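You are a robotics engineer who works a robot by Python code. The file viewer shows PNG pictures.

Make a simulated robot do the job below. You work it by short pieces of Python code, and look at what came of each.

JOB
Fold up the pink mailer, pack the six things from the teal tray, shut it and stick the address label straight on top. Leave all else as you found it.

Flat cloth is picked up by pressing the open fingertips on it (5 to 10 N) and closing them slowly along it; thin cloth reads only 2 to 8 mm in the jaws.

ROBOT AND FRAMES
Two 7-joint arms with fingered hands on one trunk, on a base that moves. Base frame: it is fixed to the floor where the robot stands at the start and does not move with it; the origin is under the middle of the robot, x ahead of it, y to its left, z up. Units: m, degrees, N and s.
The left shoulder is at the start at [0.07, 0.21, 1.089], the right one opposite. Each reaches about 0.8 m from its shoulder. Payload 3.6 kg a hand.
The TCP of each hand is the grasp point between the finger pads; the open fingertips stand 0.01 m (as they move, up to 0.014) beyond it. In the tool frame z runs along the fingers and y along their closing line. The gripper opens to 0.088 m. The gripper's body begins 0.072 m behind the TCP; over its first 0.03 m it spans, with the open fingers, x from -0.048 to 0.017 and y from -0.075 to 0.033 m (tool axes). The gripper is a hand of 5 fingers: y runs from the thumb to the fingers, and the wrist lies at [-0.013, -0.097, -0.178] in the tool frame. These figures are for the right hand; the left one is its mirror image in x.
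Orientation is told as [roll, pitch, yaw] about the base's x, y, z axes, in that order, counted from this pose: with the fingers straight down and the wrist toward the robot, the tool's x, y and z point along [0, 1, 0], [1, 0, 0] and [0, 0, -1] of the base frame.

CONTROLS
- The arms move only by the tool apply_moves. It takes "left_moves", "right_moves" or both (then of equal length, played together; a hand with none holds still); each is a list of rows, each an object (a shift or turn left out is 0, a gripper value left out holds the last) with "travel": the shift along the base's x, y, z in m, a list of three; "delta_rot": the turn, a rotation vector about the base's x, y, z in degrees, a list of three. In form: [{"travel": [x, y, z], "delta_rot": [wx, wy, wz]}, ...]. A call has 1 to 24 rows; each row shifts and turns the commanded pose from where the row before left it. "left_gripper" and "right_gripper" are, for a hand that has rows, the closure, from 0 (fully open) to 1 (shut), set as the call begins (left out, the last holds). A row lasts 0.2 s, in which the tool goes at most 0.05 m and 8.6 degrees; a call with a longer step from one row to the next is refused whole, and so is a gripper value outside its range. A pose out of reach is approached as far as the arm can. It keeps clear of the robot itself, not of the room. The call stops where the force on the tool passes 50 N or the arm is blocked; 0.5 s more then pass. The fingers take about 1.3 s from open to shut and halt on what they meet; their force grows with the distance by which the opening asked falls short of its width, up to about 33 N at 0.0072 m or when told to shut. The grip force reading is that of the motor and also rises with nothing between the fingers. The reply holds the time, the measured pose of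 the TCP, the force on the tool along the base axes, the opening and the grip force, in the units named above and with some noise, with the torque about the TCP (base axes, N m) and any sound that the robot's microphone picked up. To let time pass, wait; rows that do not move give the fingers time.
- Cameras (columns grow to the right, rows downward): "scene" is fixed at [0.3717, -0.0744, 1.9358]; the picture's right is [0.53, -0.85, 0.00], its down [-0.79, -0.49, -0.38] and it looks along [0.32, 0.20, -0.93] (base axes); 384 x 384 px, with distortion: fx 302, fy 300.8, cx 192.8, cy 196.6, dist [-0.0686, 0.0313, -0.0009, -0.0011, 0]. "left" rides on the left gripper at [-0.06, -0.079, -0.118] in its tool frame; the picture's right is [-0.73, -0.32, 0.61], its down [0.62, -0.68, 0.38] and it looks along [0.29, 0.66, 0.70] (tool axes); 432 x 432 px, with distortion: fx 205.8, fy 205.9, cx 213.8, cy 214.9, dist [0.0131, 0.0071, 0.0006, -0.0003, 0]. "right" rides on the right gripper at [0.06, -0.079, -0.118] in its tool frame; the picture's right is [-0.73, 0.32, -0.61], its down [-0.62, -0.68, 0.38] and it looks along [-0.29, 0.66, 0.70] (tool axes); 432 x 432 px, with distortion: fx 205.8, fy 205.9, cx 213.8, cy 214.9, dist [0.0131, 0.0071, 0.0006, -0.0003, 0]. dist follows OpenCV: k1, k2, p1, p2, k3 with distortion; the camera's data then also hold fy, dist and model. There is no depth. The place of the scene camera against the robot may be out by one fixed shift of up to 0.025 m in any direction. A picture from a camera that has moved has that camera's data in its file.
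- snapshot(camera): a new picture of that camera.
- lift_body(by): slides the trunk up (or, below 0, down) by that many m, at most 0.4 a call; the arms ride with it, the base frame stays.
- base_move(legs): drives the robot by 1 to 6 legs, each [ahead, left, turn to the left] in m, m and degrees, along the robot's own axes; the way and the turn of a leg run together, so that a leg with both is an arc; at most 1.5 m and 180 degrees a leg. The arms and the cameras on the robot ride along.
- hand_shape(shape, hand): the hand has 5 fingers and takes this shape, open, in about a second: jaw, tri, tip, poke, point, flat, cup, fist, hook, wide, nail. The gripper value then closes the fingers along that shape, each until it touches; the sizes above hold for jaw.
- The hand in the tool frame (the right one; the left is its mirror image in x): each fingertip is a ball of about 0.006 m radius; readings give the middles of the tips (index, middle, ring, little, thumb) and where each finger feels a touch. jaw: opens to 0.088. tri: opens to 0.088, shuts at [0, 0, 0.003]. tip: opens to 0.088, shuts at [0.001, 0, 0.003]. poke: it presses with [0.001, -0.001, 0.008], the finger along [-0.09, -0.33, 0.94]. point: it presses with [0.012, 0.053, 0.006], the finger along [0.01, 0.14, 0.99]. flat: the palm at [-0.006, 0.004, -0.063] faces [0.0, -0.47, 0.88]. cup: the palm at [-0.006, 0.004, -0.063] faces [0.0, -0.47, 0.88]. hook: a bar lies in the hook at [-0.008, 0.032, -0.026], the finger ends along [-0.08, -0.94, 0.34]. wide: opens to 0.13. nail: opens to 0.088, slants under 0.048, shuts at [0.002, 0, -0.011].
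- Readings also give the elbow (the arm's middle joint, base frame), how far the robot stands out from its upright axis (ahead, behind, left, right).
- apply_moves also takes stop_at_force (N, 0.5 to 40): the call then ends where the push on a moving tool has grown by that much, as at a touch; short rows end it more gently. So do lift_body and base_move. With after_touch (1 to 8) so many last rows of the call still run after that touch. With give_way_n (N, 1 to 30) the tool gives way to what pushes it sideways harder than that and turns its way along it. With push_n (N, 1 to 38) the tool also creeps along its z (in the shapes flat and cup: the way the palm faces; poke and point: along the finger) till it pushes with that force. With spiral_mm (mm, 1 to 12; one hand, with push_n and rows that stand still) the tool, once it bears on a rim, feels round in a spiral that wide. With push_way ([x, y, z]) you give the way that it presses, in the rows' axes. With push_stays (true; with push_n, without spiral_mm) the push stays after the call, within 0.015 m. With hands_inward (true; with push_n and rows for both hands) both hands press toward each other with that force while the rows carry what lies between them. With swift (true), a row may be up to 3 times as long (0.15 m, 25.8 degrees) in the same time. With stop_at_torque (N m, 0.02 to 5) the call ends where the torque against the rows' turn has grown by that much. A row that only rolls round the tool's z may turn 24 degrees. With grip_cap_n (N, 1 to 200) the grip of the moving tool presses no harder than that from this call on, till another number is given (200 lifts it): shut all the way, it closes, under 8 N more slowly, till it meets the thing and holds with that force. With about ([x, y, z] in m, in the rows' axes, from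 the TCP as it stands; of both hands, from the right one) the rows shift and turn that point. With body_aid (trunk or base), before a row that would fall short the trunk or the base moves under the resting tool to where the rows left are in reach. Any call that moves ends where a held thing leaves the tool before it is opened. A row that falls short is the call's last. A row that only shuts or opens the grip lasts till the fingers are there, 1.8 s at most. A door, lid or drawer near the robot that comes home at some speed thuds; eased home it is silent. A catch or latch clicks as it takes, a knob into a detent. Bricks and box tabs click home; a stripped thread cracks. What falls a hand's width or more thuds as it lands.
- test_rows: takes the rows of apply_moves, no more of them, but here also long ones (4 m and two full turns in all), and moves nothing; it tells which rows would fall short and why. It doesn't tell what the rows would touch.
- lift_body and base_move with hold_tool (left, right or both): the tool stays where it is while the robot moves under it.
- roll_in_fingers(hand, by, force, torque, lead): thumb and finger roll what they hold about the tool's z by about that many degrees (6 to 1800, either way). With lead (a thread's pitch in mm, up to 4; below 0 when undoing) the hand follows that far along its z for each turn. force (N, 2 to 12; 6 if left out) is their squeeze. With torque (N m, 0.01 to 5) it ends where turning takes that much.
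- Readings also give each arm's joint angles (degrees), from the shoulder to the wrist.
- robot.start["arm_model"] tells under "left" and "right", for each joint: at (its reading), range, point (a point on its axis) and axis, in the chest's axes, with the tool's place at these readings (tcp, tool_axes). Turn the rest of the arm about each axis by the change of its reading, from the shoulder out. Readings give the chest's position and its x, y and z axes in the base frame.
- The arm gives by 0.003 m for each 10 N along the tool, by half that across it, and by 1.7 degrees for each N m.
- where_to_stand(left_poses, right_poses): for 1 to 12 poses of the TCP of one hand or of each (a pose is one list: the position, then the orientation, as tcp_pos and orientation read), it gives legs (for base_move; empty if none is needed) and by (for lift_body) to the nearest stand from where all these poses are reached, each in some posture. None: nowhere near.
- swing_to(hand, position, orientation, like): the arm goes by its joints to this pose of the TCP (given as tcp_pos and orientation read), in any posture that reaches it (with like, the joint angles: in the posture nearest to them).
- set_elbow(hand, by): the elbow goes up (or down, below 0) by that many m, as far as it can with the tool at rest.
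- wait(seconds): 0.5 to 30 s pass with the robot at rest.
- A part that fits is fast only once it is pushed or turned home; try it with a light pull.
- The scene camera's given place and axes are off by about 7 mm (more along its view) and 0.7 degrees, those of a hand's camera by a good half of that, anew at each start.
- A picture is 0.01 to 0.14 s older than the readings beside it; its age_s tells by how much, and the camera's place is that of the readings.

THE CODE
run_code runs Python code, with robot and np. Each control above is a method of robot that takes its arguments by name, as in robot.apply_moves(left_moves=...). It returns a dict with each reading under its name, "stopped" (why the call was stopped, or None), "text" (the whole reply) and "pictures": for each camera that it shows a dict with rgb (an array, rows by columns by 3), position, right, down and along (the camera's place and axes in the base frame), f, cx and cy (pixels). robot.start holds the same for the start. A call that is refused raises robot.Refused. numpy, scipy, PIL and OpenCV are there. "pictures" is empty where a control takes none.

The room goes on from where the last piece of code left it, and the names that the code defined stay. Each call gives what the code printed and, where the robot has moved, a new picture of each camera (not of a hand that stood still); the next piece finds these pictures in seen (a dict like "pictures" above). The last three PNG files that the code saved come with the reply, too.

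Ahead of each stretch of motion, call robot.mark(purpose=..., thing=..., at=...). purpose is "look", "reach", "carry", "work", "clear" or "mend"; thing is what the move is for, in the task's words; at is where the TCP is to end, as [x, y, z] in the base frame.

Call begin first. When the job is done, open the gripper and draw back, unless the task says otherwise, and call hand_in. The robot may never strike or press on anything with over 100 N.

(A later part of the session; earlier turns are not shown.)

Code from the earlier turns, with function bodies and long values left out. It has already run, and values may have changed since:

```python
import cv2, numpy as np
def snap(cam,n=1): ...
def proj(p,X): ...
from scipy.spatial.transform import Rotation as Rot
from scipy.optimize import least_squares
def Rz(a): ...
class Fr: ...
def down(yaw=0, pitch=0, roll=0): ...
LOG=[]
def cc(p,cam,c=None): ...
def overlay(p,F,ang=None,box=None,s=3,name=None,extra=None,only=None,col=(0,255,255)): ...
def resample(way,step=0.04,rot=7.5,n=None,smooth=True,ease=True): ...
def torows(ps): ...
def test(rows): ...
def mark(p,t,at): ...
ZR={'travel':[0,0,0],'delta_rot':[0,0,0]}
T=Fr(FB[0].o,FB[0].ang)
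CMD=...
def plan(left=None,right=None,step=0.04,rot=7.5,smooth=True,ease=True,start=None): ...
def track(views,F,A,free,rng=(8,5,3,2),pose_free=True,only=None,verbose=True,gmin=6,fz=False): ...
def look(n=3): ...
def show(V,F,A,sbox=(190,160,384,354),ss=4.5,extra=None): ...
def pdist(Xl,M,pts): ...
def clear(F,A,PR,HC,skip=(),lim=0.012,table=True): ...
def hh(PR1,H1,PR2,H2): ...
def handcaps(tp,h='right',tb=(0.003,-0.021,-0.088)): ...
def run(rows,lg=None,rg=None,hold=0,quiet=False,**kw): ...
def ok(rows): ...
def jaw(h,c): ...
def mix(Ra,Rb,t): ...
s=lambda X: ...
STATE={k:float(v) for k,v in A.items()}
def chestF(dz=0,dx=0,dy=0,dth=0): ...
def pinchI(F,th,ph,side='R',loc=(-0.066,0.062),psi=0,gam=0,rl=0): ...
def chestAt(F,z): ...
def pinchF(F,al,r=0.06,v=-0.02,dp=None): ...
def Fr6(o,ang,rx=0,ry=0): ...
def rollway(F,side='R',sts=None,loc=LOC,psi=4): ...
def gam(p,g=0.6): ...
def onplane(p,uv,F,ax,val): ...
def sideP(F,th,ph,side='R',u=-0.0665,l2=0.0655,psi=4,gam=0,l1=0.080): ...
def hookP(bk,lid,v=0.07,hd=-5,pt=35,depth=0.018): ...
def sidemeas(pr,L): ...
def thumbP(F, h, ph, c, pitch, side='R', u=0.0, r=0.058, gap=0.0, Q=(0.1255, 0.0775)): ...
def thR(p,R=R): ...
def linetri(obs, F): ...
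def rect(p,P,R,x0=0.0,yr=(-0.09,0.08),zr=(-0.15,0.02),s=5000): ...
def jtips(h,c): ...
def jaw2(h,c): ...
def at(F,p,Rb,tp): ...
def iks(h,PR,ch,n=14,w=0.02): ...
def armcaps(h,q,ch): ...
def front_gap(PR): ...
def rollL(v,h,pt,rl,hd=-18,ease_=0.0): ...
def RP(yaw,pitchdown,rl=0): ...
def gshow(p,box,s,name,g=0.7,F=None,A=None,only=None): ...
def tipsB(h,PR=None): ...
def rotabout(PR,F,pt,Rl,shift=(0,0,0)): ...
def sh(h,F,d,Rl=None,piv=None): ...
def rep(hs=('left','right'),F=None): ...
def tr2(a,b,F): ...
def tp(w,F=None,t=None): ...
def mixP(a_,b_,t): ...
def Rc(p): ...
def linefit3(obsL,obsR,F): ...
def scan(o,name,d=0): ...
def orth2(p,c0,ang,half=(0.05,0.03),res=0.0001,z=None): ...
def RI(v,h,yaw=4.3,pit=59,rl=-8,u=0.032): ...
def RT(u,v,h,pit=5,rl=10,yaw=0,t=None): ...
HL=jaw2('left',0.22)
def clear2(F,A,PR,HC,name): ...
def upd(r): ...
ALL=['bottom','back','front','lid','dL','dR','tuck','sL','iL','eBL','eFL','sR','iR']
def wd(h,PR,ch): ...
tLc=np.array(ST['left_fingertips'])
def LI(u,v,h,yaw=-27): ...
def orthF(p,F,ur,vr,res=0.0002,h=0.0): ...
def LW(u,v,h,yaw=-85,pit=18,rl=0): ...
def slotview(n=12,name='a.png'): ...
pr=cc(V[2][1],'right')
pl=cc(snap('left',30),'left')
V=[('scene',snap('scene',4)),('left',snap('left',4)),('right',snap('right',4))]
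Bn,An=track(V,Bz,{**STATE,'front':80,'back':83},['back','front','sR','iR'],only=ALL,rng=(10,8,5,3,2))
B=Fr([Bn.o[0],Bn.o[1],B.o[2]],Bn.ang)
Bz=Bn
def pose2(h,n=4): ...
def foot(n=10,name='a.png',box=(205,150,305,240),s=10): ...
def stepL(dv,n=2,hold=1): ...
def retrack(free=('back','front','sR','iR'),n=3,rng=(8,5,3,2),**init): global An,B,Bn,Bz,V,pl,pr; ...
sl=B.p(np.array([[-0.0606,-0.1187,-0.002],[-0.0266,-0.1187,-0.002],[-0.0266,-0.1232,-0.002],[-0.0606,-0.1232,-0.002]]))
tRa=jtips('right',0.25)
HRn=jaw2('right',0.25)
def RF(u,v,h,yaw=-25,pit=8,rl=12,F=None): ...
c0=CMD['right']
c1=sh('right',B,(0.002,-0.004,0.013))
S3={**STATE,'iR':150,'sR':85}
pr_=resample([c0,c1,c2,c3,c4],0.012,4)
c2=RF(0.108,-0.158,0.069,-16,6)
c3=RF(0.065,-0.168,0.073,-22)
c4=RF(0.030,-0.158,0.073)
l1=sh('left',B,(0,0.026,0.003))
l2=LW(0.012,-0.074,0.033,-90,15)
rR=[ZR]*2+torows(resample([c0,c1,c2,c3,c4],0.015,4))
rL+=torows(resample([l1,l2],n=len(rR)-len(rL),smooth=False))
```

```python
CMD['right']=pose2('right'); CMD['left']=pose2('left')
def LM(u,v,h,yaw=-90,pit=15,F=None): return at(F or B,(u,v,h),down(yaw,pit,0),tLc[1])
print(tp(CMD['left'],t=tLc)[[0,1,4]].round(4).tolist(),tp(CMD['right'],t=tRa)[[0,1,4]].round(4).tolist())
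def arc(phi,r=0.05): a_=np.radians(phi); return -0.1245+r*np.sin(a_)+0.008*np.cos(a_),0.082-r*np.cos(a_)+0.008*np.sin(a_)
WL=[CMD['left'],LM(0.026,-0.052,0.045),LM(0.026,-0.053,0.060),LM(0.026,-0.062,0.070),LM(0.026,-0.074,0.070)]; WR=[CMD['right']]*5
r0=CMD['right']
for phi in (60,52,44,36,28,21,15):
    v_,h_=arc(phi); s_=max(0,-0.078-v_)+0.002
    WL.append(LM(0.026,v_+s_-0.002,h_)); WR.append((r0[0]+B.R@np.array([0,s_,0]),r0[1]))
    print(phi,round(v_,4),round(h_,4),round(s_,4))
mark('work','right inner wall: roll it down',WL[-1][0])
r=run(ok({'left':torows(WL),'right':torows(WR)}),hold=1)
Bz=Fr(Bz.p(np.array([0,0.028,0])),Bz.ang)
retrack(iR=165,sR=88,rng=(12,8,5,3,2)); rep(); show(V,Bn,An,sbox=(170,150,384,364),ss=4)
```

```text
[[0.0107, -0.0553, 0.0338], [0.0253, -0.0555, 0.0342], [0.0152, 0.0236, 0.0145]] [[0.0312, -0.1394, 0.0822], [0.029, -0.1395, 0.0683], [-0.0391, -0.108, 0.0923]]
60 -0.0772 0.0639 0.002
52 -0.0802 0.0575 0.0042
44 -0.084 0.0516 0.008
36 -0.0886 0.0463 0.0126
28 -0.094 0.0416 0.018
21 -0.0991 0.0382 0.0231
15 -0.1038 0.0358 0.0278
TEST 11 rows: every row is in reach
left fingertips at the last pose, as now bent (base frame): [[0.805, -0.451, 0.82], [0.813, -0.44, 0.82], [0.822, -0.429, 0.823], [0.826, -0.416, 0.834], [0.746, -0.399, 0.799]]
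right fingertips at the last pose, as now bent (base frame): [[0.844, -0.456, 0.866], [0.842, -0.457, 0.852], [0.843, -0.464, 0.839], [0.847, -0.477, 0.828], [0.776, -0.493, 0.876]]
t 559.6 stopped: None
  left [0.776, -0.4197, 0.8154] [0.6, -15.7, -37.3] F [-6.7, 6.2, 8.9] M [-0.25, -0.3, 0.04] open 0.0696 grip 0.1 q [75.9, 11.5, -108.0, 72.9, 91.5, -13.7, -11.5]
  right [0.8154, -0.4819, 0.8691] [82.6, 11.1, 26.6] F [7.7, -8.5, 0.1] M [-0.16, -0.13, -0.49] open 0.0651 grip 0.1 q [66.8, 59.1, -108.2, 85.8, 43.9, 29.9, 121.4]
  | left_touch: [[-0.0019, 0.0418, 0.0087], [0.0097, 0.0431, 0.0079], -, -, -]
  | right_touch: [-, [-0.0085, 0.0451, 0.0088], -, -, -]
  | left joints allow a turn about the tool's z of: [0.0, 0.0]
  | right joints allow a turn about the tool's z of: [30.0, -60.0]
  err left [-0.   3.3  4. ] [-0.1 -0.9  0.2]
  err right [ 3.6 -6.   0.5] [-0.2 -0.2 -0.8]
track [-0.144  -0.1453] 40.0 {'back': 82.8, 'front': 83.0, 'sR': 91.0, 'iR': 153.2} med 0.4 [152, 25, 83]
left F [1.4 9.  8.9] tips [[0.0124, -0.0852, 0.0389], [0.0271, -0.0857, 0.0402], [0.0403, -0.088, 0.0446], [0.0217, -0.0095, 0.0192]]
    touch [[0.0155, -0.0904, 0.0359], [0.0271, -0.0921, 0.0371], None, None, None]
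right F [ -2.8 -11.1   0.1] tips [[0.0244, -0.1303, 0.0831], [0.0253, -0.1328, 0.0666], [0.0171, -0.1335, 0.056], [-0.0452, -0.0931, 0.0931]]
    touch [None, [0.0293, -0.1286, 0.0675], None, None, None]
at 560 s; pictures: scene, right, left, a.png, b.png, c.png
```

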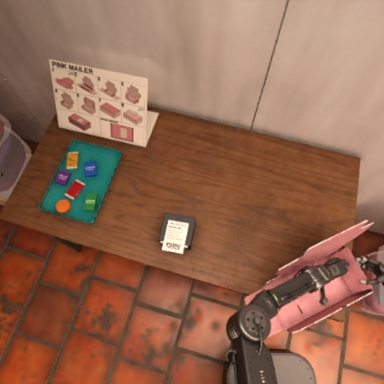

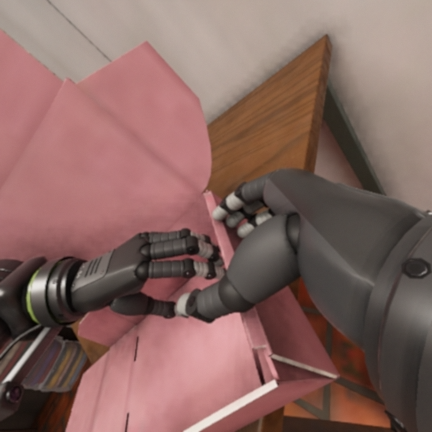

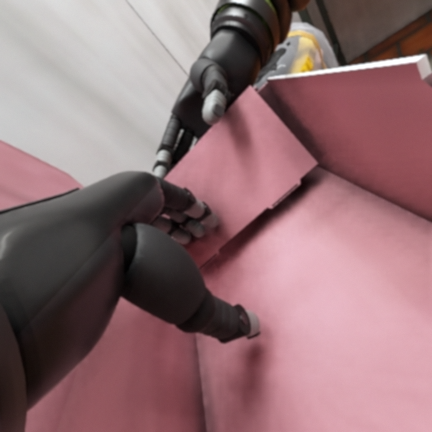

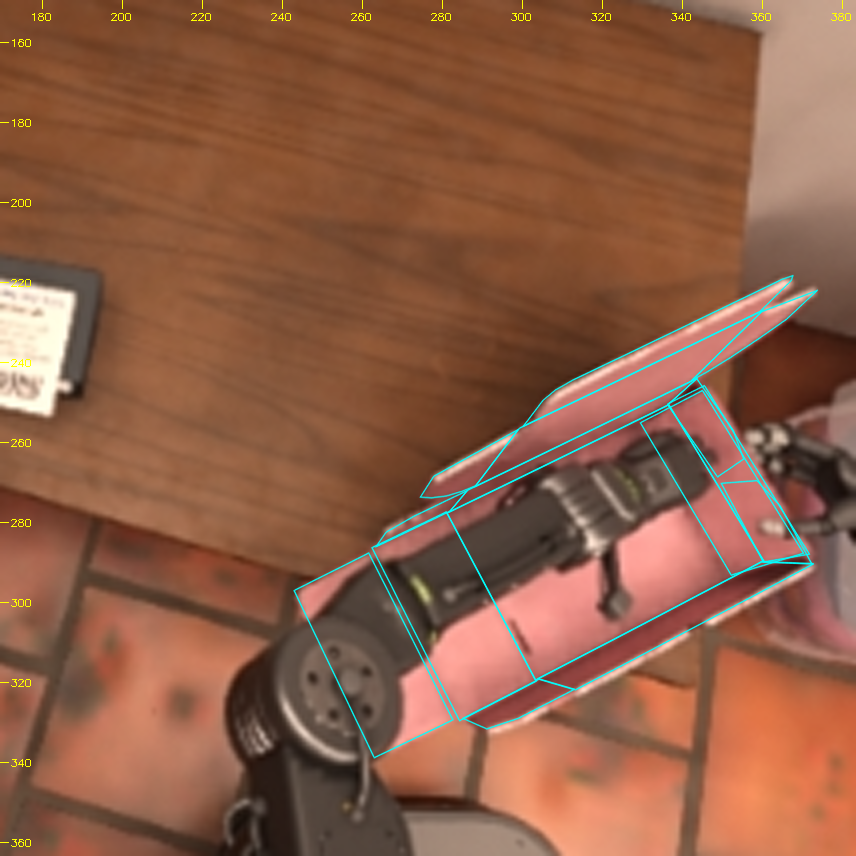

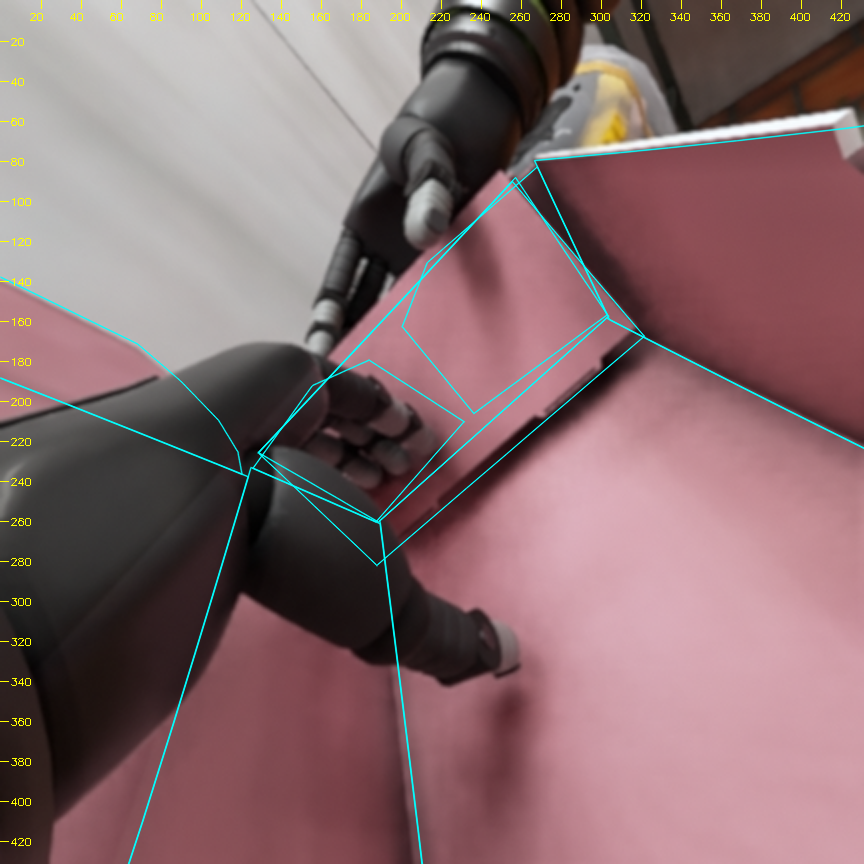

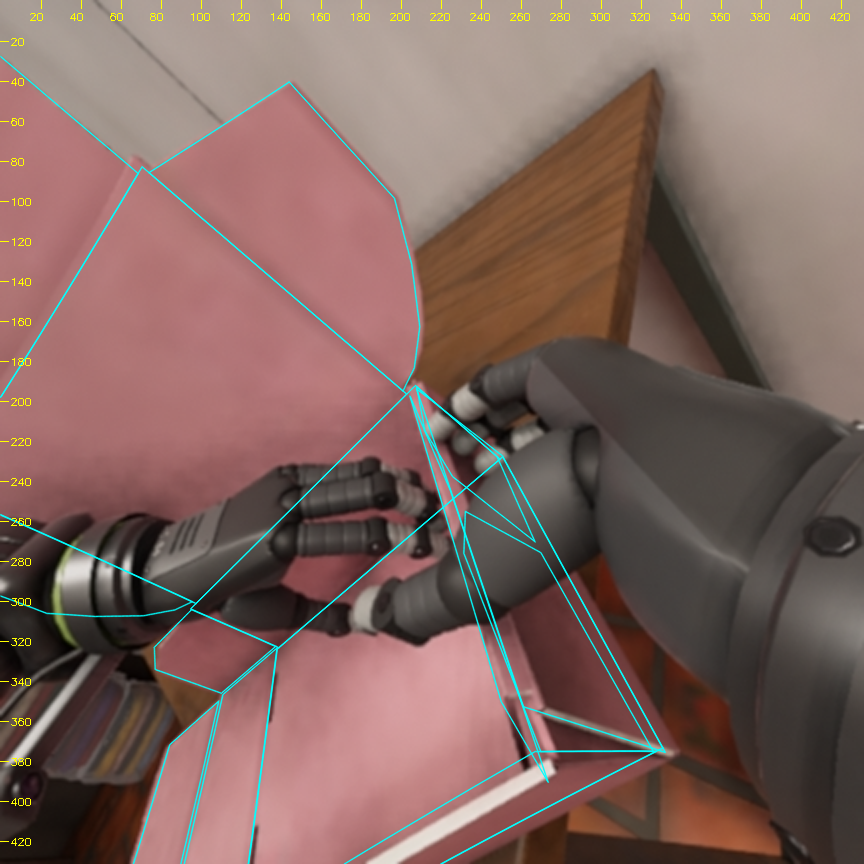

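```python
import inspect
V=look(4)
rep()
print(STATE)
show(V,Bz,STATE if isinstance(STATE,dict) else An,sbox=(170,150,384,364),ss=4)
```

```text
left F [1.4 9.  8.9] tips [[0.0124, -0.0852, 0.0389], [0.0271, -0.0857, 0.0402], [0.0403, -0.088, 0.0446], [0.0217, -0.0095, 0.0192]]
    touch [[0.0155, -0.0904, 0.0359], [0.0271, -0.0921, 0.0371], None, None, None]
right F [ -2.8 -11.1   0.1] tips [[0.0244, -0.1303, 0.0831], [0.0253, -0.1328, 0.0666], [0.0171, -0.1335, 0.056], [-0.0452, -0.0931, 0.0931]]
    touch [None, [0.0293, -0.1286, 0.0675], None, None, None]
{'back': np.float64(82.75235253069863), 'front': np.float64(83.0220914729718), 'lid': np.float64(-1.0894857480289926), 'tuck': 0, 'dL': 0.0, 'dR': 0.0, 'eBL': 0.0, 'eBR': 90, 'eFL': 0.0, 'eFR': 90, 'sL': 0.0, 'sR': np.float64(90.97590445142838), 'iL': 0.0, 'iR': np.float64(153.23934362776995)}
at 560 s; pictures: a.png, b.png, c.png
```

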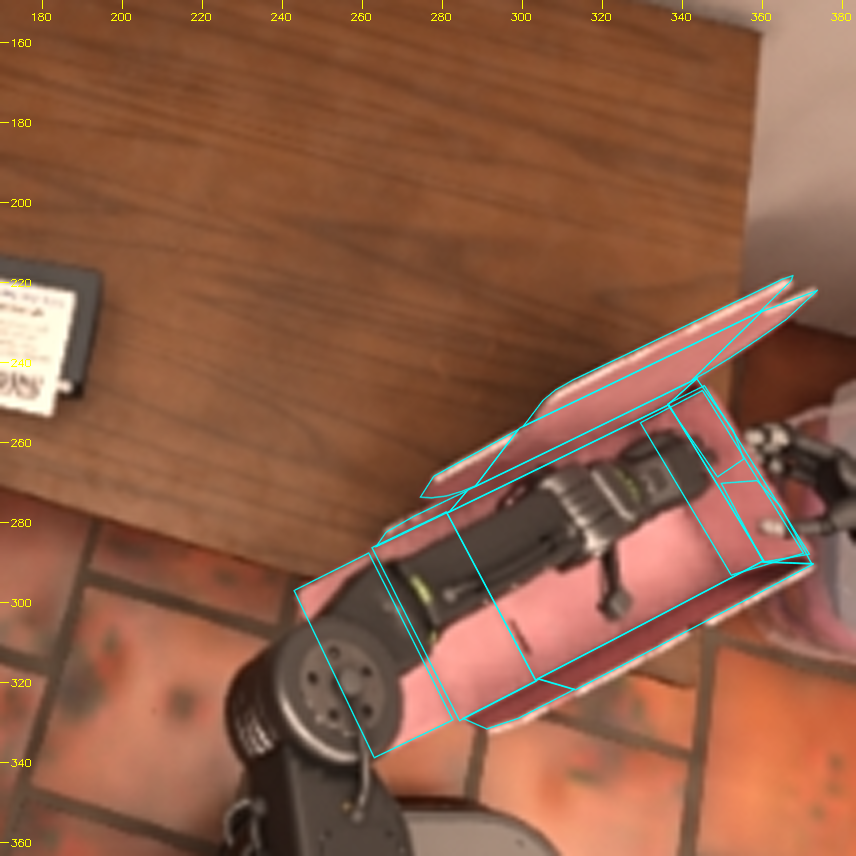

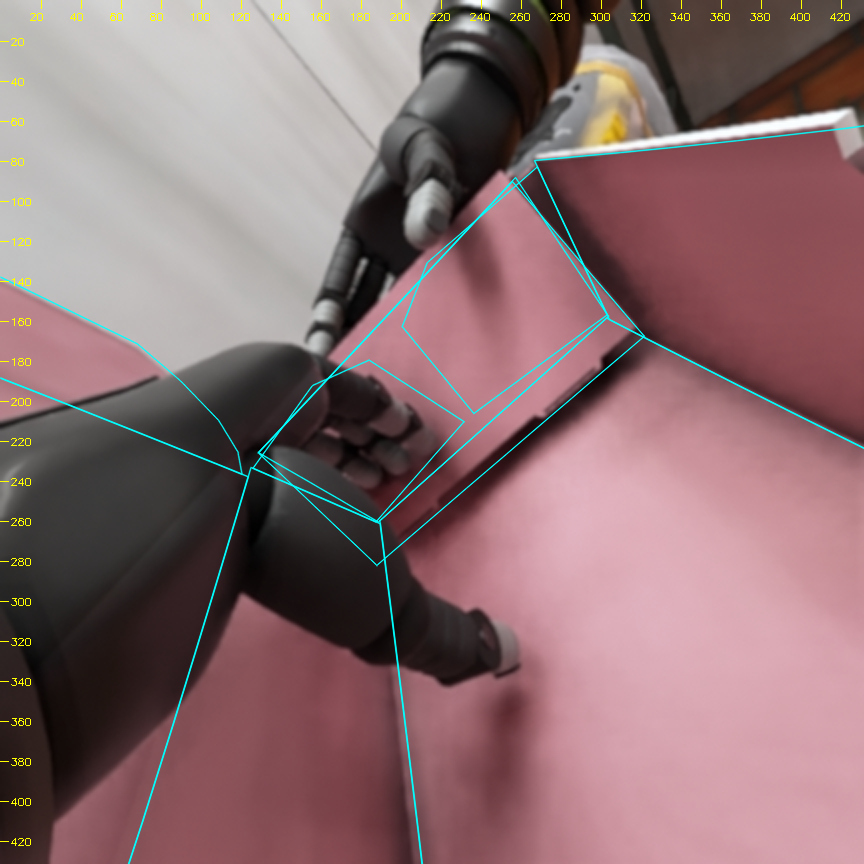

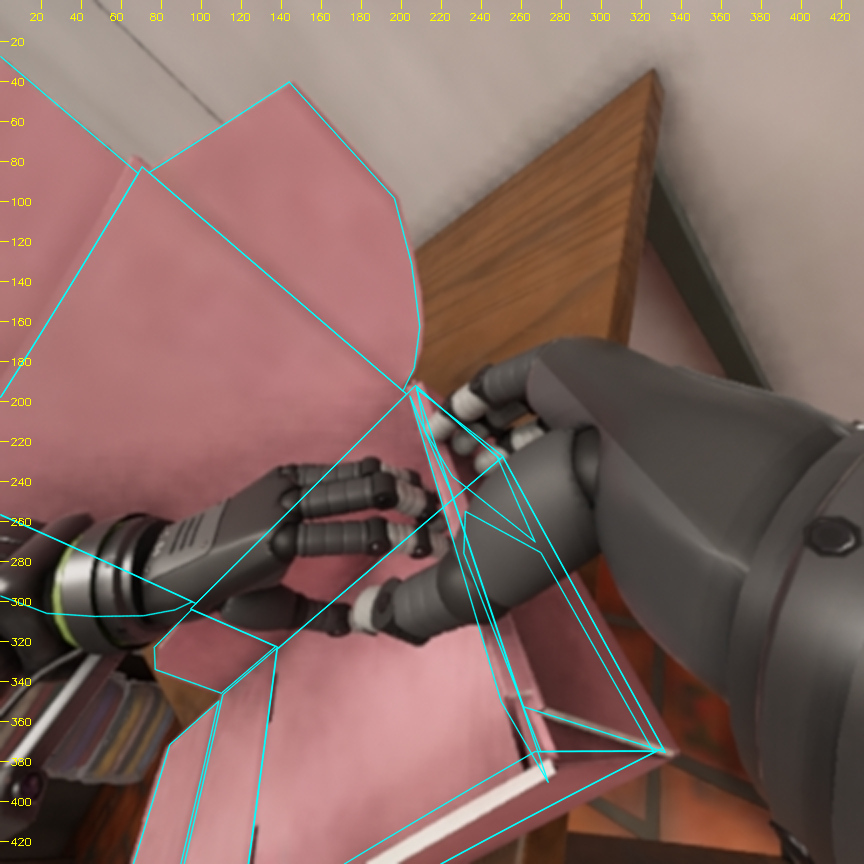

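```python
print(len(LOG), type(LOG[-1]))
try:
    for r in LOG[-75:]:
        if isinstance(r,dict):
            Fl=B.R.T@np.array(r['left_wrist_force']); Fr_=B.R.T@np.array(r['right_wrist_force'])
            print(r['time_s'],'L',B.inv(np.array(r['left_tcp_pos'])).round(3),Fl.round(1),'R',B.inv(np.array(r['right_tcp_pos'])).round(3),Fr_.round(1),r['stopped'])
        else: print(str(r)[:200])
except Exception as e: print(e)
p=cc(snap('left',10),'left')
gshow(p,(150,60,340,290),4,'a.png',g=0.8)
```

```text
131 <class 'dict'>
176.0 L [0.068 0.12  0.022] [ 0.2  0.2 -0.3] R [-0.112 -0.144 -0.002] [ 0.4 -0.3 -0.3] None
177.8 L [0.067 0.119 0.007] [ 1.  -1.5 14.1] R [-0.112 -0.144 -0.002] [0.9 0.3 0.1] None
182.6 L [0.067 0.119 0.007] [ 0.9 -1.4 13.5] R [-0.089 -0.088  0.119] [-0.6  1.1 -4.8] None
185.2 L [0.067 0.12  0.007] [-0.4 -1.1 12.4] R [-0.06  -0.002  0.143] [ 0.5 -1.2  2.1] None
187.0 L [0.067 0.12  0.007] [-0.6 -2.1 12. ] R [-0.051  0.019  0.133] [ 0.5 -0.5  7.6] None
190.6 L [0.333 0.055 0.194] [-0.8 -0.3  0.1] R [-0.051  0.018  0.133] [-1.3  0.9  7.5] None
200.4 L [0.128 0.139 0.279] [-0.2 -1.3  6.2] R [-0.051  0.018  0.133] [-1.5  0.3  5. ] None
214.7 L [0.129 0.14  0.275] [-0.  -0.5  0.6] R [-0.042  0.046  0.11 ] [0.6 0.3 4.5] None
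234.1 L [ 0.003 -0.032  0.096] [ 0.8 -0.7 -0.3] R [-0.041  0.044  0.109] [ 0.4 -0.4  3.4] None
249.5 L [ 0.004 -0.026  0.088] [ 0.1 -0.4  0.3] R [-0.041  0.049  0.102] [1.2 0.8 5.3] None
256.4 L [ 0.002 -0.026  0.086] [ 0.6 -1.1  3.1] R [-0.039  0.048  0.103] [-0.3 -0.7 -0.8] None
264.1 L [ 0.002 -0.026  0.085] [ 0.4 -0.3  3.3] R [-0.087  0.065  0.116] [-0.2  1.   1. ] None
266.6 L [ 0.002 -0.026  0.085] [0.1 0.2 2.3] R [-0.059  0.045  0.103] [-1.9  0.9  0.3] None
274.6 L [ 0.004 -0.021  0.067] [ 0.7 -0.4  5.2] R [-0.058  0.045  0.103] [ 0.4  1.  -0.5] None
282.9 L [ 0.008 -0.009  0.062] [0.6 0.9 3.2] R [-0.059  0.045  0.103] [ 0.1 -0.4 -0.4] None
284.0 L [ 0.007 -0.014  0.056] [-0.2  1.4  6.1] R [-0.057  0.045  0.103] [-1.  -0.1  0.8] stopped in row 4 (left hand): the held thing left the tool; the commanded pose is now the measured one
294.3 L [ 0.008 -0.015  0.047] [-0.4  1.5  4. ] R [-0.058  0.044  0.104] [-0.7  0.6 -0.6] stopped in row 5 (left hand): the held thing left the tool; the commanded pose is now the measured one
305.2 L [ 0.004 -0.017  0.095] [ 0.1 -0.5  1.6] R [-0.133 -0.027  0.102] [ 0.2 -0.6 -0.1] None
308.6 L [0.003 0.016 0.092] [ 1.8 -0.2  4.1] R [ 0.043 -0.096  0.064] [ 0.2 -0.2 -0.1] None
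311.3 L [-0.05   0.044  0.074] [-0.   0.7  1.9] R [ 0.055 -0.059  0.061] [ 0.1 -2.6  0.8] None
313.3 L [-0.03   0.036  0.074] [-3.   2.5  1.9] R [ 0.039 -0.048  0.06 ] [ 3.1 -2.1  1.8] None
315.4 L [-0.032  0.033  0.044] [-0.7  2.8  2.9] R [ 0.039 -0.047  0.06 ] [ 1.9 -2.5  0. ] None
317.4 L [-0.043  0.01   0.036] [-1.2  8.2  4.9] R [ 0.039 -0.048  0.062] [ 2.2 -5.6 -0.1] None
319.2 L [-0.046  0.004  0.034] [-1.8 10.6  6.7] R [ 0.039 -0.051  0.062] [ 0.6 -9.6 -1. ] None
320.9 L [-0.044  0.014  0.035] [0.4 1.8 1. ] R [ 0.04  -0.048  0.06 ] [-0.6 -2.2 -0.7] None
324.8 L [-0.043  0.014  0.035] [0.9 1.5 0.2] R [ 0.006 -0.03   0.086] [-0.4 -1.9  1.3] None
327.2 L [-0.044  0.006  0.036] [-0.4  3.3  0.5] R [ 0.005 -0.034  0.086] [ 0.3 -2.7  2.3] None
329.0 L [-0.044  0.006  0.036] [-0.7  3.7  1.1] R [ 0.006 -0.035  0.086] [-0.1 -3.6  2.1] None
329.8 L [-0.044  0.006  0.036] [-0.8  3.7  0.6] R [ 0.005 -0.035  0.087] [ 1.4 -3.6  0.3] None
331.3 L [-0.044  0.007  0.036] [-0.8  2.   1.3] R [ 0.005 -0.036  0.083] [ 0.1 -0.9  4.1] stopped in row 4 (right hand): the force on the tool changed by as much as was asked; the commanded pose now lies on the row's line, as far along as the tool got
332.6 L [-0.045  0.004  0.036] [-2.4  3.4  1. ] R [ 0.005 -0.035  0.082] [-0.3  0.1 12.3] None
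334.2 L [-0.047  0.002  0.035] [ 1.1  1.8 -0.3] R [ 0.005 -0.036  0.08 ] [-2.8 -0.1 19.5] None
335.8 L [-0.047 -0.001  0.035] [-2.7  2.9  1.7] R [ 0.006 -0.038  0.078] [-3.9 -1.3 22.1] None
339.4 L [-0.047 -0.003  0.035] [-0.7  2.4  3. ] R [ 0.007 -0.046  0.076] [ 0.4 -1.4  1.3] None
340.6 L [-0.047 -0.003  0.034] [-0.5  2.1  2.2] R [ 0.008 -0.045  0.078] [ 1.6 -2.  -0.3] None
344.3 L [-0.047 -0.001  0.034] [0.2 1.8 0.3] R [ 0.007 -0.045  0.076] [-3.9 -3.  15.8] None
350.3 L [-0.046 -0.005  0.035] [1.3 6.  1.5] R [ 0.008 -0.045  0.076] [-3.8 -3.  16.7] None
375.6 L [-0.046 -0.004  0.034] [-0.4  2.7  1.4] R [ 0.003 -0.046  0.081] [ 0.2 -2.5 -1.6] None
388.4 L [-0.046 -0.005  0.033] [0.8 3.2 2. ] R [ 0.002 -0.047  0.073] [-0.1 -0.4  6.7] None
400.1 L [-0.048 -0.004  0.032] [-2.2  7.2 -0.4] R [ 0.003 -0.047  0.073] [-2.8 -1.6 17.6] None
411.8 L [-0.06  -0.     0.026] [ 0.4  2.2 -0.3] R [ 0.004 -0.048  0.073] [ 1.1 -3.2 17.6] None
432.3 L [-0.061  0.001  0.025] [0.6 4.3 0.2] R [ 0.002 -0.047  0.073] [-2.1 -1.3 21.1] None
445.4 L [-0.059 -0.     0.025] [0.2 2.6 0.7] R [ 0.003 -0.052  0.081] [-1.2 -3.   0.2] None
454.5 L [-0.059 -0.     0.025] [ 0.5  2.8 -0.4] R [ 0.004 -0.051  0.079] [-0.7 -2.6 -0.9] None
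465.2 L [-0.06  -0.     0.025] [ 1.6  2.1 -0.5] R [ 0.001 -0.051  0.073] [-1.7 -2.2  5.7] None
474.2 L [-0.059  0.008  0.025] [ 0.2  0.  -0.1] R [ 0.003 -0.05   0.075] [ 2.1 -1.3  7. ] None
482.7 L [-0.059  0.008  0.025] [0.1 0.6 0.9] R [ 0.001 -0.054  0.076] [-2.3  0.4  8.5] None
491.1 L [-0.059  0.018  0.027] [-0.2  0.1 -0.6] R [-0.01  -0.056  0.09 ] [ 0.3 -0.9  0.4] None
493.7 L [-0.061 -0.003  0.027] [ 0.5  7.3 -1.5] R [-0.013 -0.062  0.082] [-0.1 -6.8  1.4] None
504.0 L [-0.062 -0.003  0.027] [ 2.4  5.6 -1.5] R [-0.013 -0.062  0.079] [-8.8 -8.1 21.9] None
506.1 L [-0.06  -0.004  0.026] [ 1.7  2.6 -1. ] R [-0.015 -0.06   0.072] [-2.5 -3.   4.3] None
506.6 L [-0.06  -0.004  0.026] [1.3 2.8 0. ] R [-0.015 -0.06   0.071] [-1.7 -2.7  2.9] None
508.5 L [-0.057  0.006  0.028] [0.2 1.  0.5] R [-0.007 -0.088  0.09 ] [-0.2 -0.7  0.2] None
511.3 L [-0.057  0.006  0.028] [0.3 0.2 0.4] R [ 0.05  -0.107  0.087] [-0.2  0.3 -0.3] None
513.0 L [-0.057  0.007  0.028] [ 0.6 -0.1  0.4] R [ 0.049 -0.107  0.087] [ 0.  -0.4  0.3] None
515.0 L [-0.057  0.007  0.027] [ 0.3 -0.1  0.3] R [ 0.078 -0.087  0.088] [ 0.4 -1.3  0.5] None
517.1 L [-0.057  0.008  0.027] [ 0.2  1.1 -0.3] R [ 0.073 -0.083  0.073] [ 0.8 -0.9  5.5] None
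518.8 L [-0.059  0.007  0.028] [-0.3  0.6 -0.3] R [ 0.073 -0.084  0.07 ] [ 4.8 -1.8 13.7] None
519.3 L [-0.058  0.007  0.028] [0.7 0.7 0.6] R [ 0.073 -0.084  0.07 ] [ 4.7 -1.3 11.9] None
521.5 L [-0.045 -0.032  0.029] [-2.7  4.3  0.4] R [ 0.073 -0.084  0.07 ] [ 5.9 -0.5 10.7] None
523.4 L [-0.049 -0.041  0.028] [-7.2  6.8  3.3] R [ 0.073 -0.085  0.066] [ 4.4 -2.1 15.6] None
525.9 L [-0.05  -0.044  0.028] [-7.6 10.2  2.5] R [ 0.071 -0.085  0.064] [ 6.7 -4.1 18.8] None
528.7 L [-0.052 -0.046  0.029] [-3.9 15.1  4. ] R [ 0.071 -0.085  0.064] [ 5.2 -6.  18.2] None
530.9 L [-0.053 -0.046  0.027] [-5.4 10.2  6.9] R [ 0.07  -0.088  0.06 ] [ 6.  -6.1 27.8] None
533.6 L [-0.053 -0.043  0.028] [-3.  -0.9  0.5] R [ 0.07  -0.088  0.059] [ 5.3 -4.4 28.3] None
536.0 L [-0.054 -0.044  0.027] [-3.4  1.   1.6] R [ 0.072 -0.09   0.055] [ 4.2 -4.8 35.4] None
539.6 L [ 0.001 -0.03   0.031] [0.6 0.3 0.8] R [ 0.072 -0.09   0.054] [ 2.9 -5.6 34. ] None
541.2 L [-0.    -0.033  0.03 ] [ 0.1  0.6 -0.8] R [ 0.073 -0.09   0.059] [ 4.5  0.1 17.3] stopped in row 5 (left hand): the force on the tool changed by as much as was asked; the commanded pose now lies on the row's line, as far along as the tool got
545.0 L [-0.    -0.034  0.03 ] [-0.   0.9  0. ] R [ 0.072 -0.086  0.075] [ 0.6 -0.1  2.1] None
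546.4 L [-0.    -0.034  0.03 ] [0.7 0.5 1.3] R [ 0.074 -0.093  0.08 ] [-0.5 -0.6  0.5] None
548.8 L [-0.001 -0.032  0.029] [ 0.1  1.1 -0.2] R [ 0.072 -0.092  0.069] [ 2.7  0.  14.2] None
551.1 L [-0.02  -0.044  0.025] [1.5 3.4 0. ] R [ 0.072 -0.093  0.069] [ 1.2 -0.6 16.9] None
552.6 L [-0.02  -0.051  0.025] [-0.6  4.3 -0.8] R [ 0.072 -0.094  0.068] [ 2.9 -1.8 14.8] None
556.6 L [ 0.018 -0.026  0.027] [-0.   1.3  0.1] R [-0.01  -0.137  0.086] [-0.1 -1.7 -0.7] None
559.6 L [ 0.019 -0.047  0.032] [1.4 9.  8.9] R [-0.01  -0.115  0.085] [ -2.8 -11.1   0.1] None
at 560 s; pictures: a.png
```

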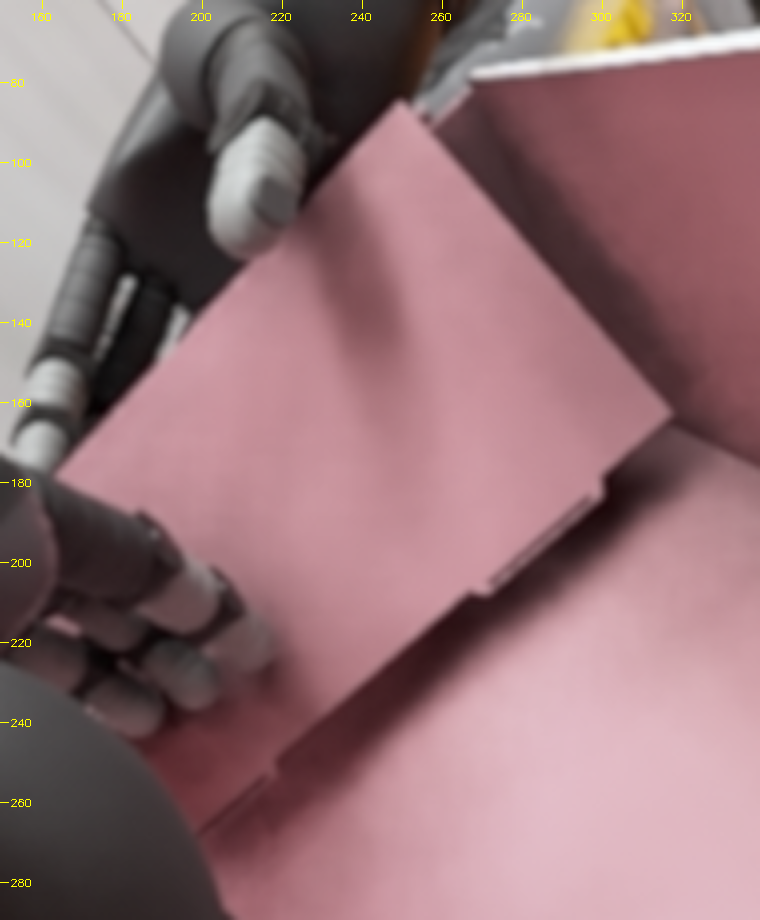

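```python
from scipy.optimize import least_squares
obs=[((-0.079,0.0),(250,84.5)),((-0.0775,0.078),(317.8,162.3)),((-0.0586,0.078),(300.3,178.5)),((-0.0286,0.078),(266.5,207.5)),((0.0286,0.078),(219,250))]
def wallpts(x,us):
    u0,v0,h0,ang,yaw=x; a_=np.radians(ang)
    return np.array([Rz(yaw)@np.array([u,s*np.sin(a_),-s*np.cos(a_)])+[u0,v0,h0] for u,s in us])
def res(x):
    X=np.array([B.p(q) for q in wallpts(x,[o[0] for o in obs])])
    e=(np.array([proj(p,q) for q in X]).reshape(-1,2)-np.array([o[1] for o in obs])).ravel()
    a_,b_=np.array([proj(p,B.p(q)) for q in wallpts(x,[(-0.079,0),(0.0,0)])]).reshape(2,2)
    d=(b_-a_)/np.linalg.norm(b_-a_); q=np.array([163,177.5])-a_
    return np.r_[e,d[0]*q[1]-d[1]*q[0]]
s_=least_squares(res,[0,-0.12,0.082,27,0],x_scale=[.001,.001,.001,1,1]); print(s_.x.round(4),s_.fun.round(1))
print(wallpts(s_.x,[(0,0),(0,0.078),(0,0.081)]).round(4))
print('cam',B.inv(p['position']).round(3))
pR=cc(snap('right',10),'right'); gshow(pR,(190,170,350,410),4,'b.png',g=0.8)
```

```text
[ 0.001  -0.1188  0.0835 29.4473  0.3279] [-0.7 -0.5  1.  -0.1 -1.9  1.5  1.9 -1.4 -0.8 -0.   0.8]
[[ 0.001  -0.1188  0.0835]
 [ 0.0007 -0.0804  0.0155]
 [ 0.0007 -0.079   0.0129]]
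cam [-0.033  0.055  0.123]
at 560 s; pictures: b.png
```

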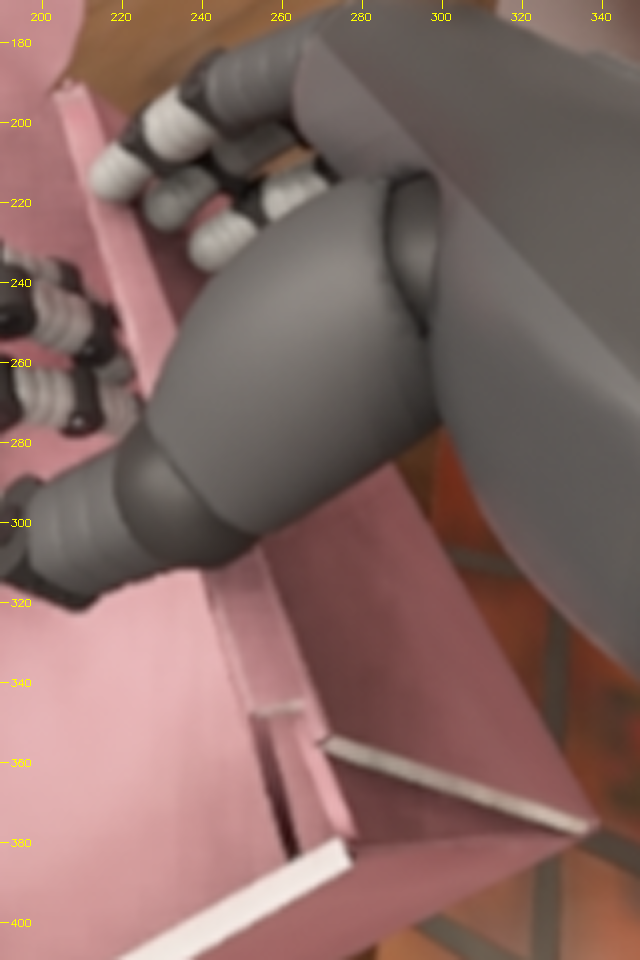

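```python
wl=sh('left',B,(0,0.000,0.004)); wr=sh('right',B,(-0.003,0,0.0))
mark('mend','pink mailer: slide it back from the table edge',wl[0])
r=run(plan(left=[wl],right=[wr],step=0.003),hold=1)
rep()
```

```text
t 560.8 stopped: None
  left [0.7754, -0.421, 0.8161] [0.4, -15.3, -37.2] F [-9.4, 5.9, 1.9] M [-0.1, -0.12, 0.03] open 0.0689 grip 0.0 q [77.1, 11.2, -109.8, 73.3, 91.5, -13.0, -9.9]
  right [0.8139, -0.4827, 0.8692] [82.6, 11.2, 26.6] F [8.7, -6.1, -1.3] M [-0.14, -0.12, -0.42] open 0.0654 grip 0.0 q [66.5, 59.4, -108.1, 86.2, 44.1, 29.8, 121.0]
  | left_touch: [[-0.0016, 0.0424, 0.0096], [0.0107, 0.0434, 0.0078], -, -, -]
  | right_touch: [-, [-0.008, 0.0431, 0.0094], -, -, -]
  | left joints allow a turn about the tool's z of: [0.0, 0.0]
  | right joints allow a turn about the tool's z of: [30.0, -60.0]
  err left [-2.1  3.6 -1. ] [-0.  -0.4  0.2]
  err right [ 5.9 -2.9  0.2] [-0.3 -0.1 -0.8]
left F [-0.3 11.1  1.9] tips [[0.0123, -0.0847, 0.0384], [0.0261, -0.0839, 0.0388], [0.0394, -0.0863, 0.0432], [0.0208, -0.0075, 0.0185]]
    touch [[0.0148, -0.0893, 0.0338], [0.0271, -0.0906, 0.0359], None, None, None]
right F [ -0.2 -10.6  -1.3] tips [[0.0252, -0.1305, 0.0828], [0.0253, -0.132, 0.0685], [0.0179, -0.1337, 0.0556], [-0.0444, -0.0933, 0.0929]]
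    touch [None, [0.0288, -0.1273, 0.0679], None, None, None]
at 561 s; pictures: scene
```

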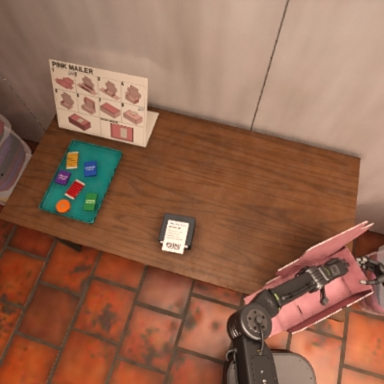

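```python
piv=(0.025,-0.11,0.05)
ts=np.linspace(0,1,4)[1:]
WL=[rotabout(CMD['left'],B,piv,Rz(-11*t),np.array([0.010,0.060,0])*t) for t in ts]
WR=[rotabout(CMD['right'],B,piv,Rz(-11*t),np.array([0.010,0.060,0])*t) for t in ts]
rows=plan(left=WL,right=WR,step=0.008,rot=2)
print(len(rows['left'])); ok(rows)
c_=B.p(np.array(piv)); Rw=Rz(-11)
o_new=c_+Rw@(B.o-c_)+B.R@np.array([0.010,0.060,0]); print(T.inv(o_new), B.ang-11-T.ang)
mark('mend','pink mailer: slide it back from the table edge',WL[-1][0])
r=run(rows,hold=1)
Bold=B
B=Fr(o_new,B.ang-11); Bz=Fr(o_new-[0,0,0.003],B.ang)
retrack()
print(T.inv(B.o),B.ang-T.ang,{k:round(float(v),1) for k,v in STATE.items()})
rep()
show(V,Bz,STATE,sbox=(170,150,384,364),ss=4)
```

```text
10
TEST 10 rows: every row is in reach
left fingertips at the last pose, as now bent (base frame): [[0.76, -0.404, 0.823], [0.771, -0.394, 0.824], [0.782, -0.386, 0.827], [0.789, -0.374, 0.838], [0.712, -0.343, 0.803]]
right fingertips at the last pose, as now bent (base frame): [[0.797, -0.418, 0.866], [0.796, -0.42, 0.852], [0.793, -0.426, 0.839], [0.795, -0.439, 0.828], [0.722, -0.442, 0.876]]
[-0.1602 -0.077   0.    ] 29.000083140084694
t 563.4 stopped: None
  left [0.7366, -0.3707, 0.8177] [0.5, -15.2, -48.3] F [-7.9, 3.1, 4.1] M [-0.07, -0.19, -0.08] open 0.0692 grip 0.0 q [67.2, 22.1, -92.0, 75.4, 109.4, -30.3, -49.0]
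  right [0.7637, -0.4372, 0.868] [82.7, 11.3, 15.9] F [9.1, -3.4, -1.5] M [-0.1, -0.12, -0.25] open 0.063 grip 0.0 q [35.3, 57.3, -71.0, 102.8, 100.1, 11.3, 52.2]
  | left_touch: [[-0.0009, 0.0456, 0.0085], [0.013, 0.0461, 0.0052], [0.026, 0.0421, 0.0061], -, -]
  | right_touch: [-, [-0.0101, 0.0384, 0.0104], -, -, -]
  | left joints allow a turn about the tool's z of: [60.0, -10.0]
  | right joints allow a turn about the tool's z of: [0.0, 0.0]
  err left [-1.9  0.3  0.7] [ 0.  -0.5 -0.1]
  err right [ 4.2 -4.5  0.2] [-0.2 -0.1 -0.5]
track [-0.1635 -0.074 ] 29.5 {'back': 82.9, 'front': 80.9, 'sR': 86.7, 'iR': 157.0} med 0.37 [74, 3, 30]
[-0.1635 -0.074   0.    ] 29.470330622932583 {'back': 82.9, 'front': 80.9, 'lid': -1.1, 'tuck': 0.0, 'dL': 0.0, 'dR': 0.0, 'eBL': 0.0, 'eBR': 90.0, 'eFL': 0.0, 'eFR': 90.0, 'sL': 0.0, 'sR': 86.7, 'iL': 0.0, 'iR': 157.0}
left F [-3.3  7.8  4.1] tips [[0.01, -0.0929, 0.0425], [0.0226, -0.092, 0.0406], [0.0367, -0.0928, 0.0438], [0.0193, -0.0141, 0.0203]]
    touch [[0.0128, -0.0987, 0.0375], [0.0267, -0.0993, 0.0409], [0.0399, -0.0966, 0.0391], None, None]
right F [ 3.9 -8.9 -1.5] tips [[0.0246, -0.1343, 0.0828], [0.0208, -0.1333, 0.0694], [0.0172, -0.1375, 0.0556], [-0.045, -0.097, 0.0928]]
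    touch [None, [0.0242, -0.1281, 0.0666], None, None, None]
at 563 s; pictures: scene, right, left, a.png, b.png, c.png
```

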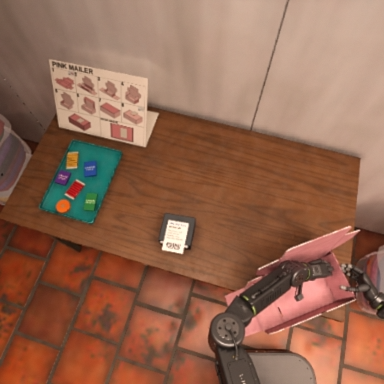

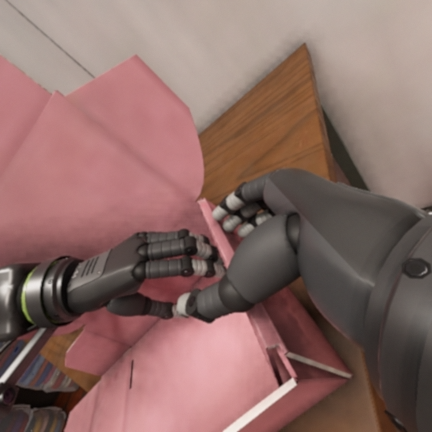

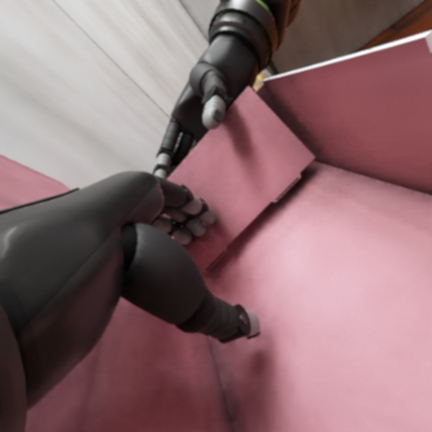

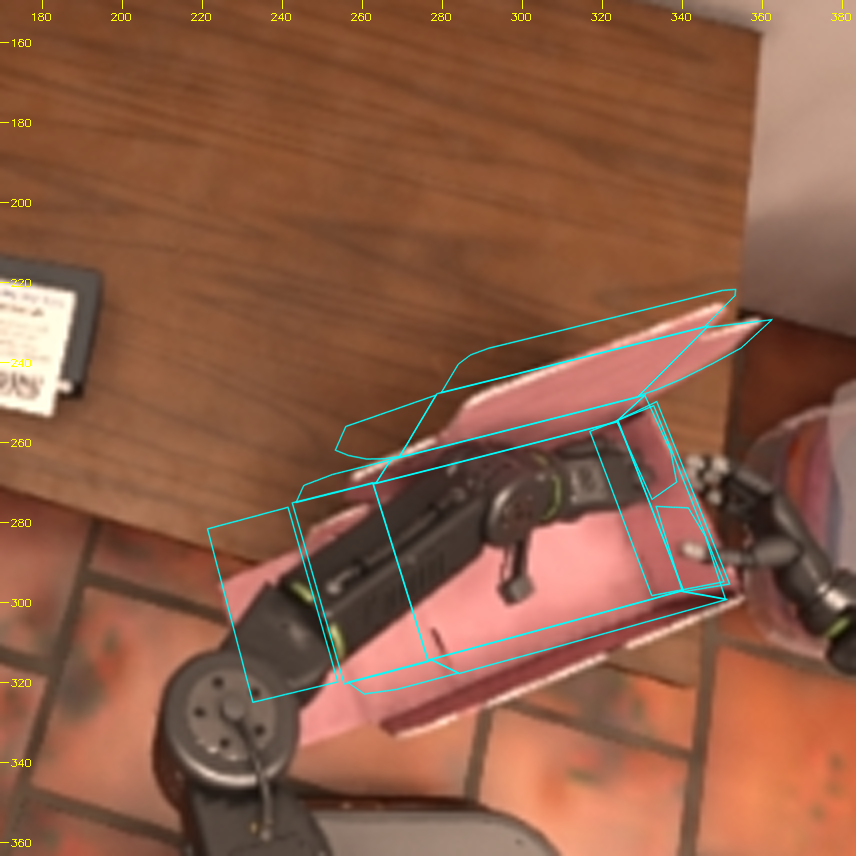

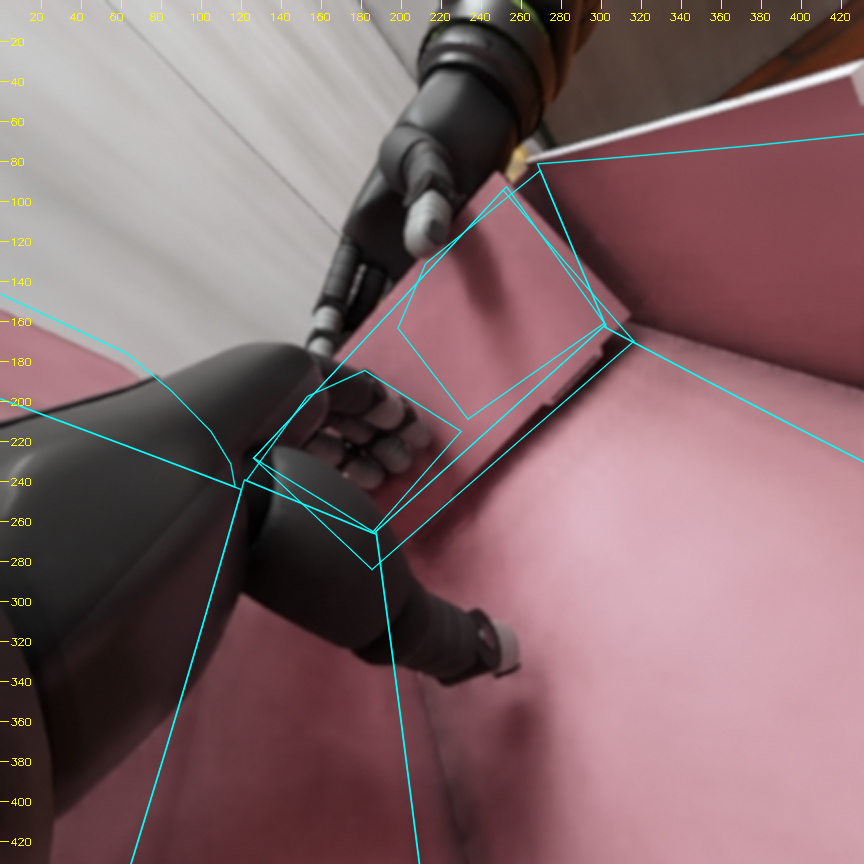

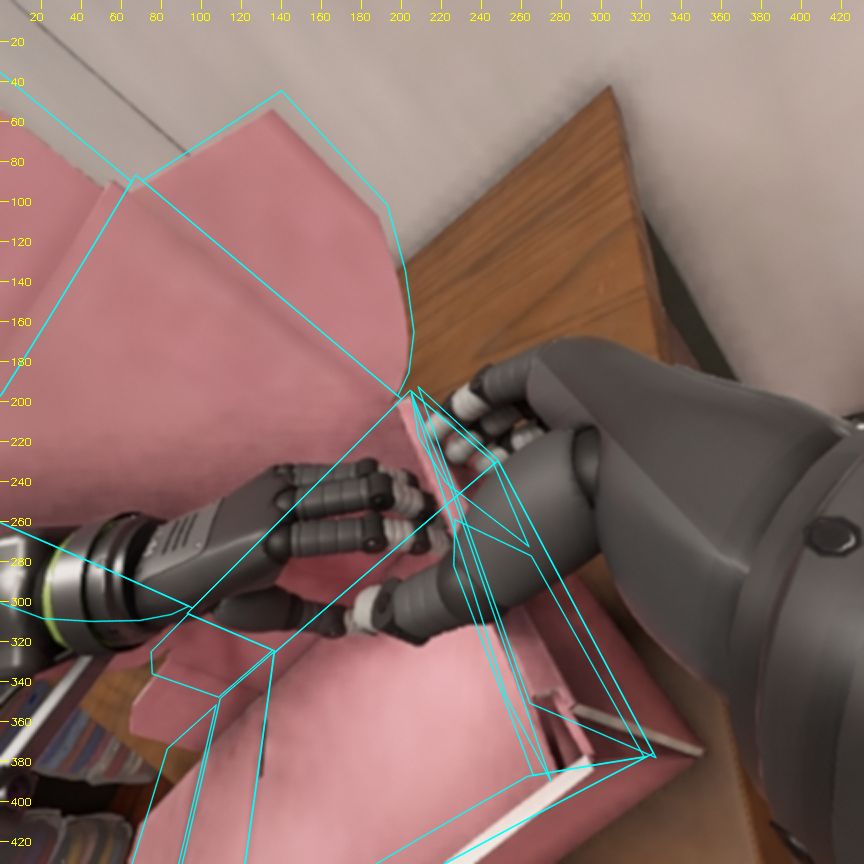

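```python
Bpred=B
c_=B.p(np.array([0.025,-0.11,0]))
for dy in (5,9):
    o_=c_+Rz(dy)@(B.o-c_)
    F0=Fr(o_-[0,0,0.003],B.ang+dy)
    st={**STATE,'sR':91,'iR':153,'back':83,'front':83}
    F1,A1=track(V,F0,st,['back','front','sR','iR'],only=ALL,rng=(10,8,5,3,2))
    F2,A2=track6(V,F0,st,['back','front','sR','iR'],only=ALL,rng=(10,8,5,3,2))
    print(Rot.from_matrix(T.R.T@F2.R).as_euler('ZYX',degrees=True), T.inv(F2.o))
show(V,F2,A2,sbox=(170,150,384,364),ss=4)
```

```text
track [-0.1753 -0.0863] 35.6 {'back': 83.0, 'front': 83.3, 'sR': 88.6, 'iR': 150.7} med 0.32 [190, 16, 96]
track6 [-0.175  -0.0877 -0.0012] tilt -0.5 -1.0 35.7 {'back': 81.8, 'front': 85.1, 'sR': 89.0, 'iR': 151.4} med 0.4 [159, 28, 103]
[35.6968 -1.0335 -0.4848] [-0.175  -0.0877 -0.0012]
track [-0.1755 -0.0859] 35.6 {'back': 83.0, 'front': 83.3, 'sR': 88.1, 'iR': 151.3} med 0.31 [184, 19, 87]
track6 [-0.1752 -0.0876 -0.0013] tilt -0.5 -1.0 35.6 {'back': 81.9, 'front': 85.1, 'sR': 88.3, 'iR': 151.3} med 0.43 [161, 29, 102]
[35.6551 -0.9837 -0.479 ] [-0.1752 -0.0876 -0.0013]
at 563 s; pictures: a.png, b.png, c.png
```

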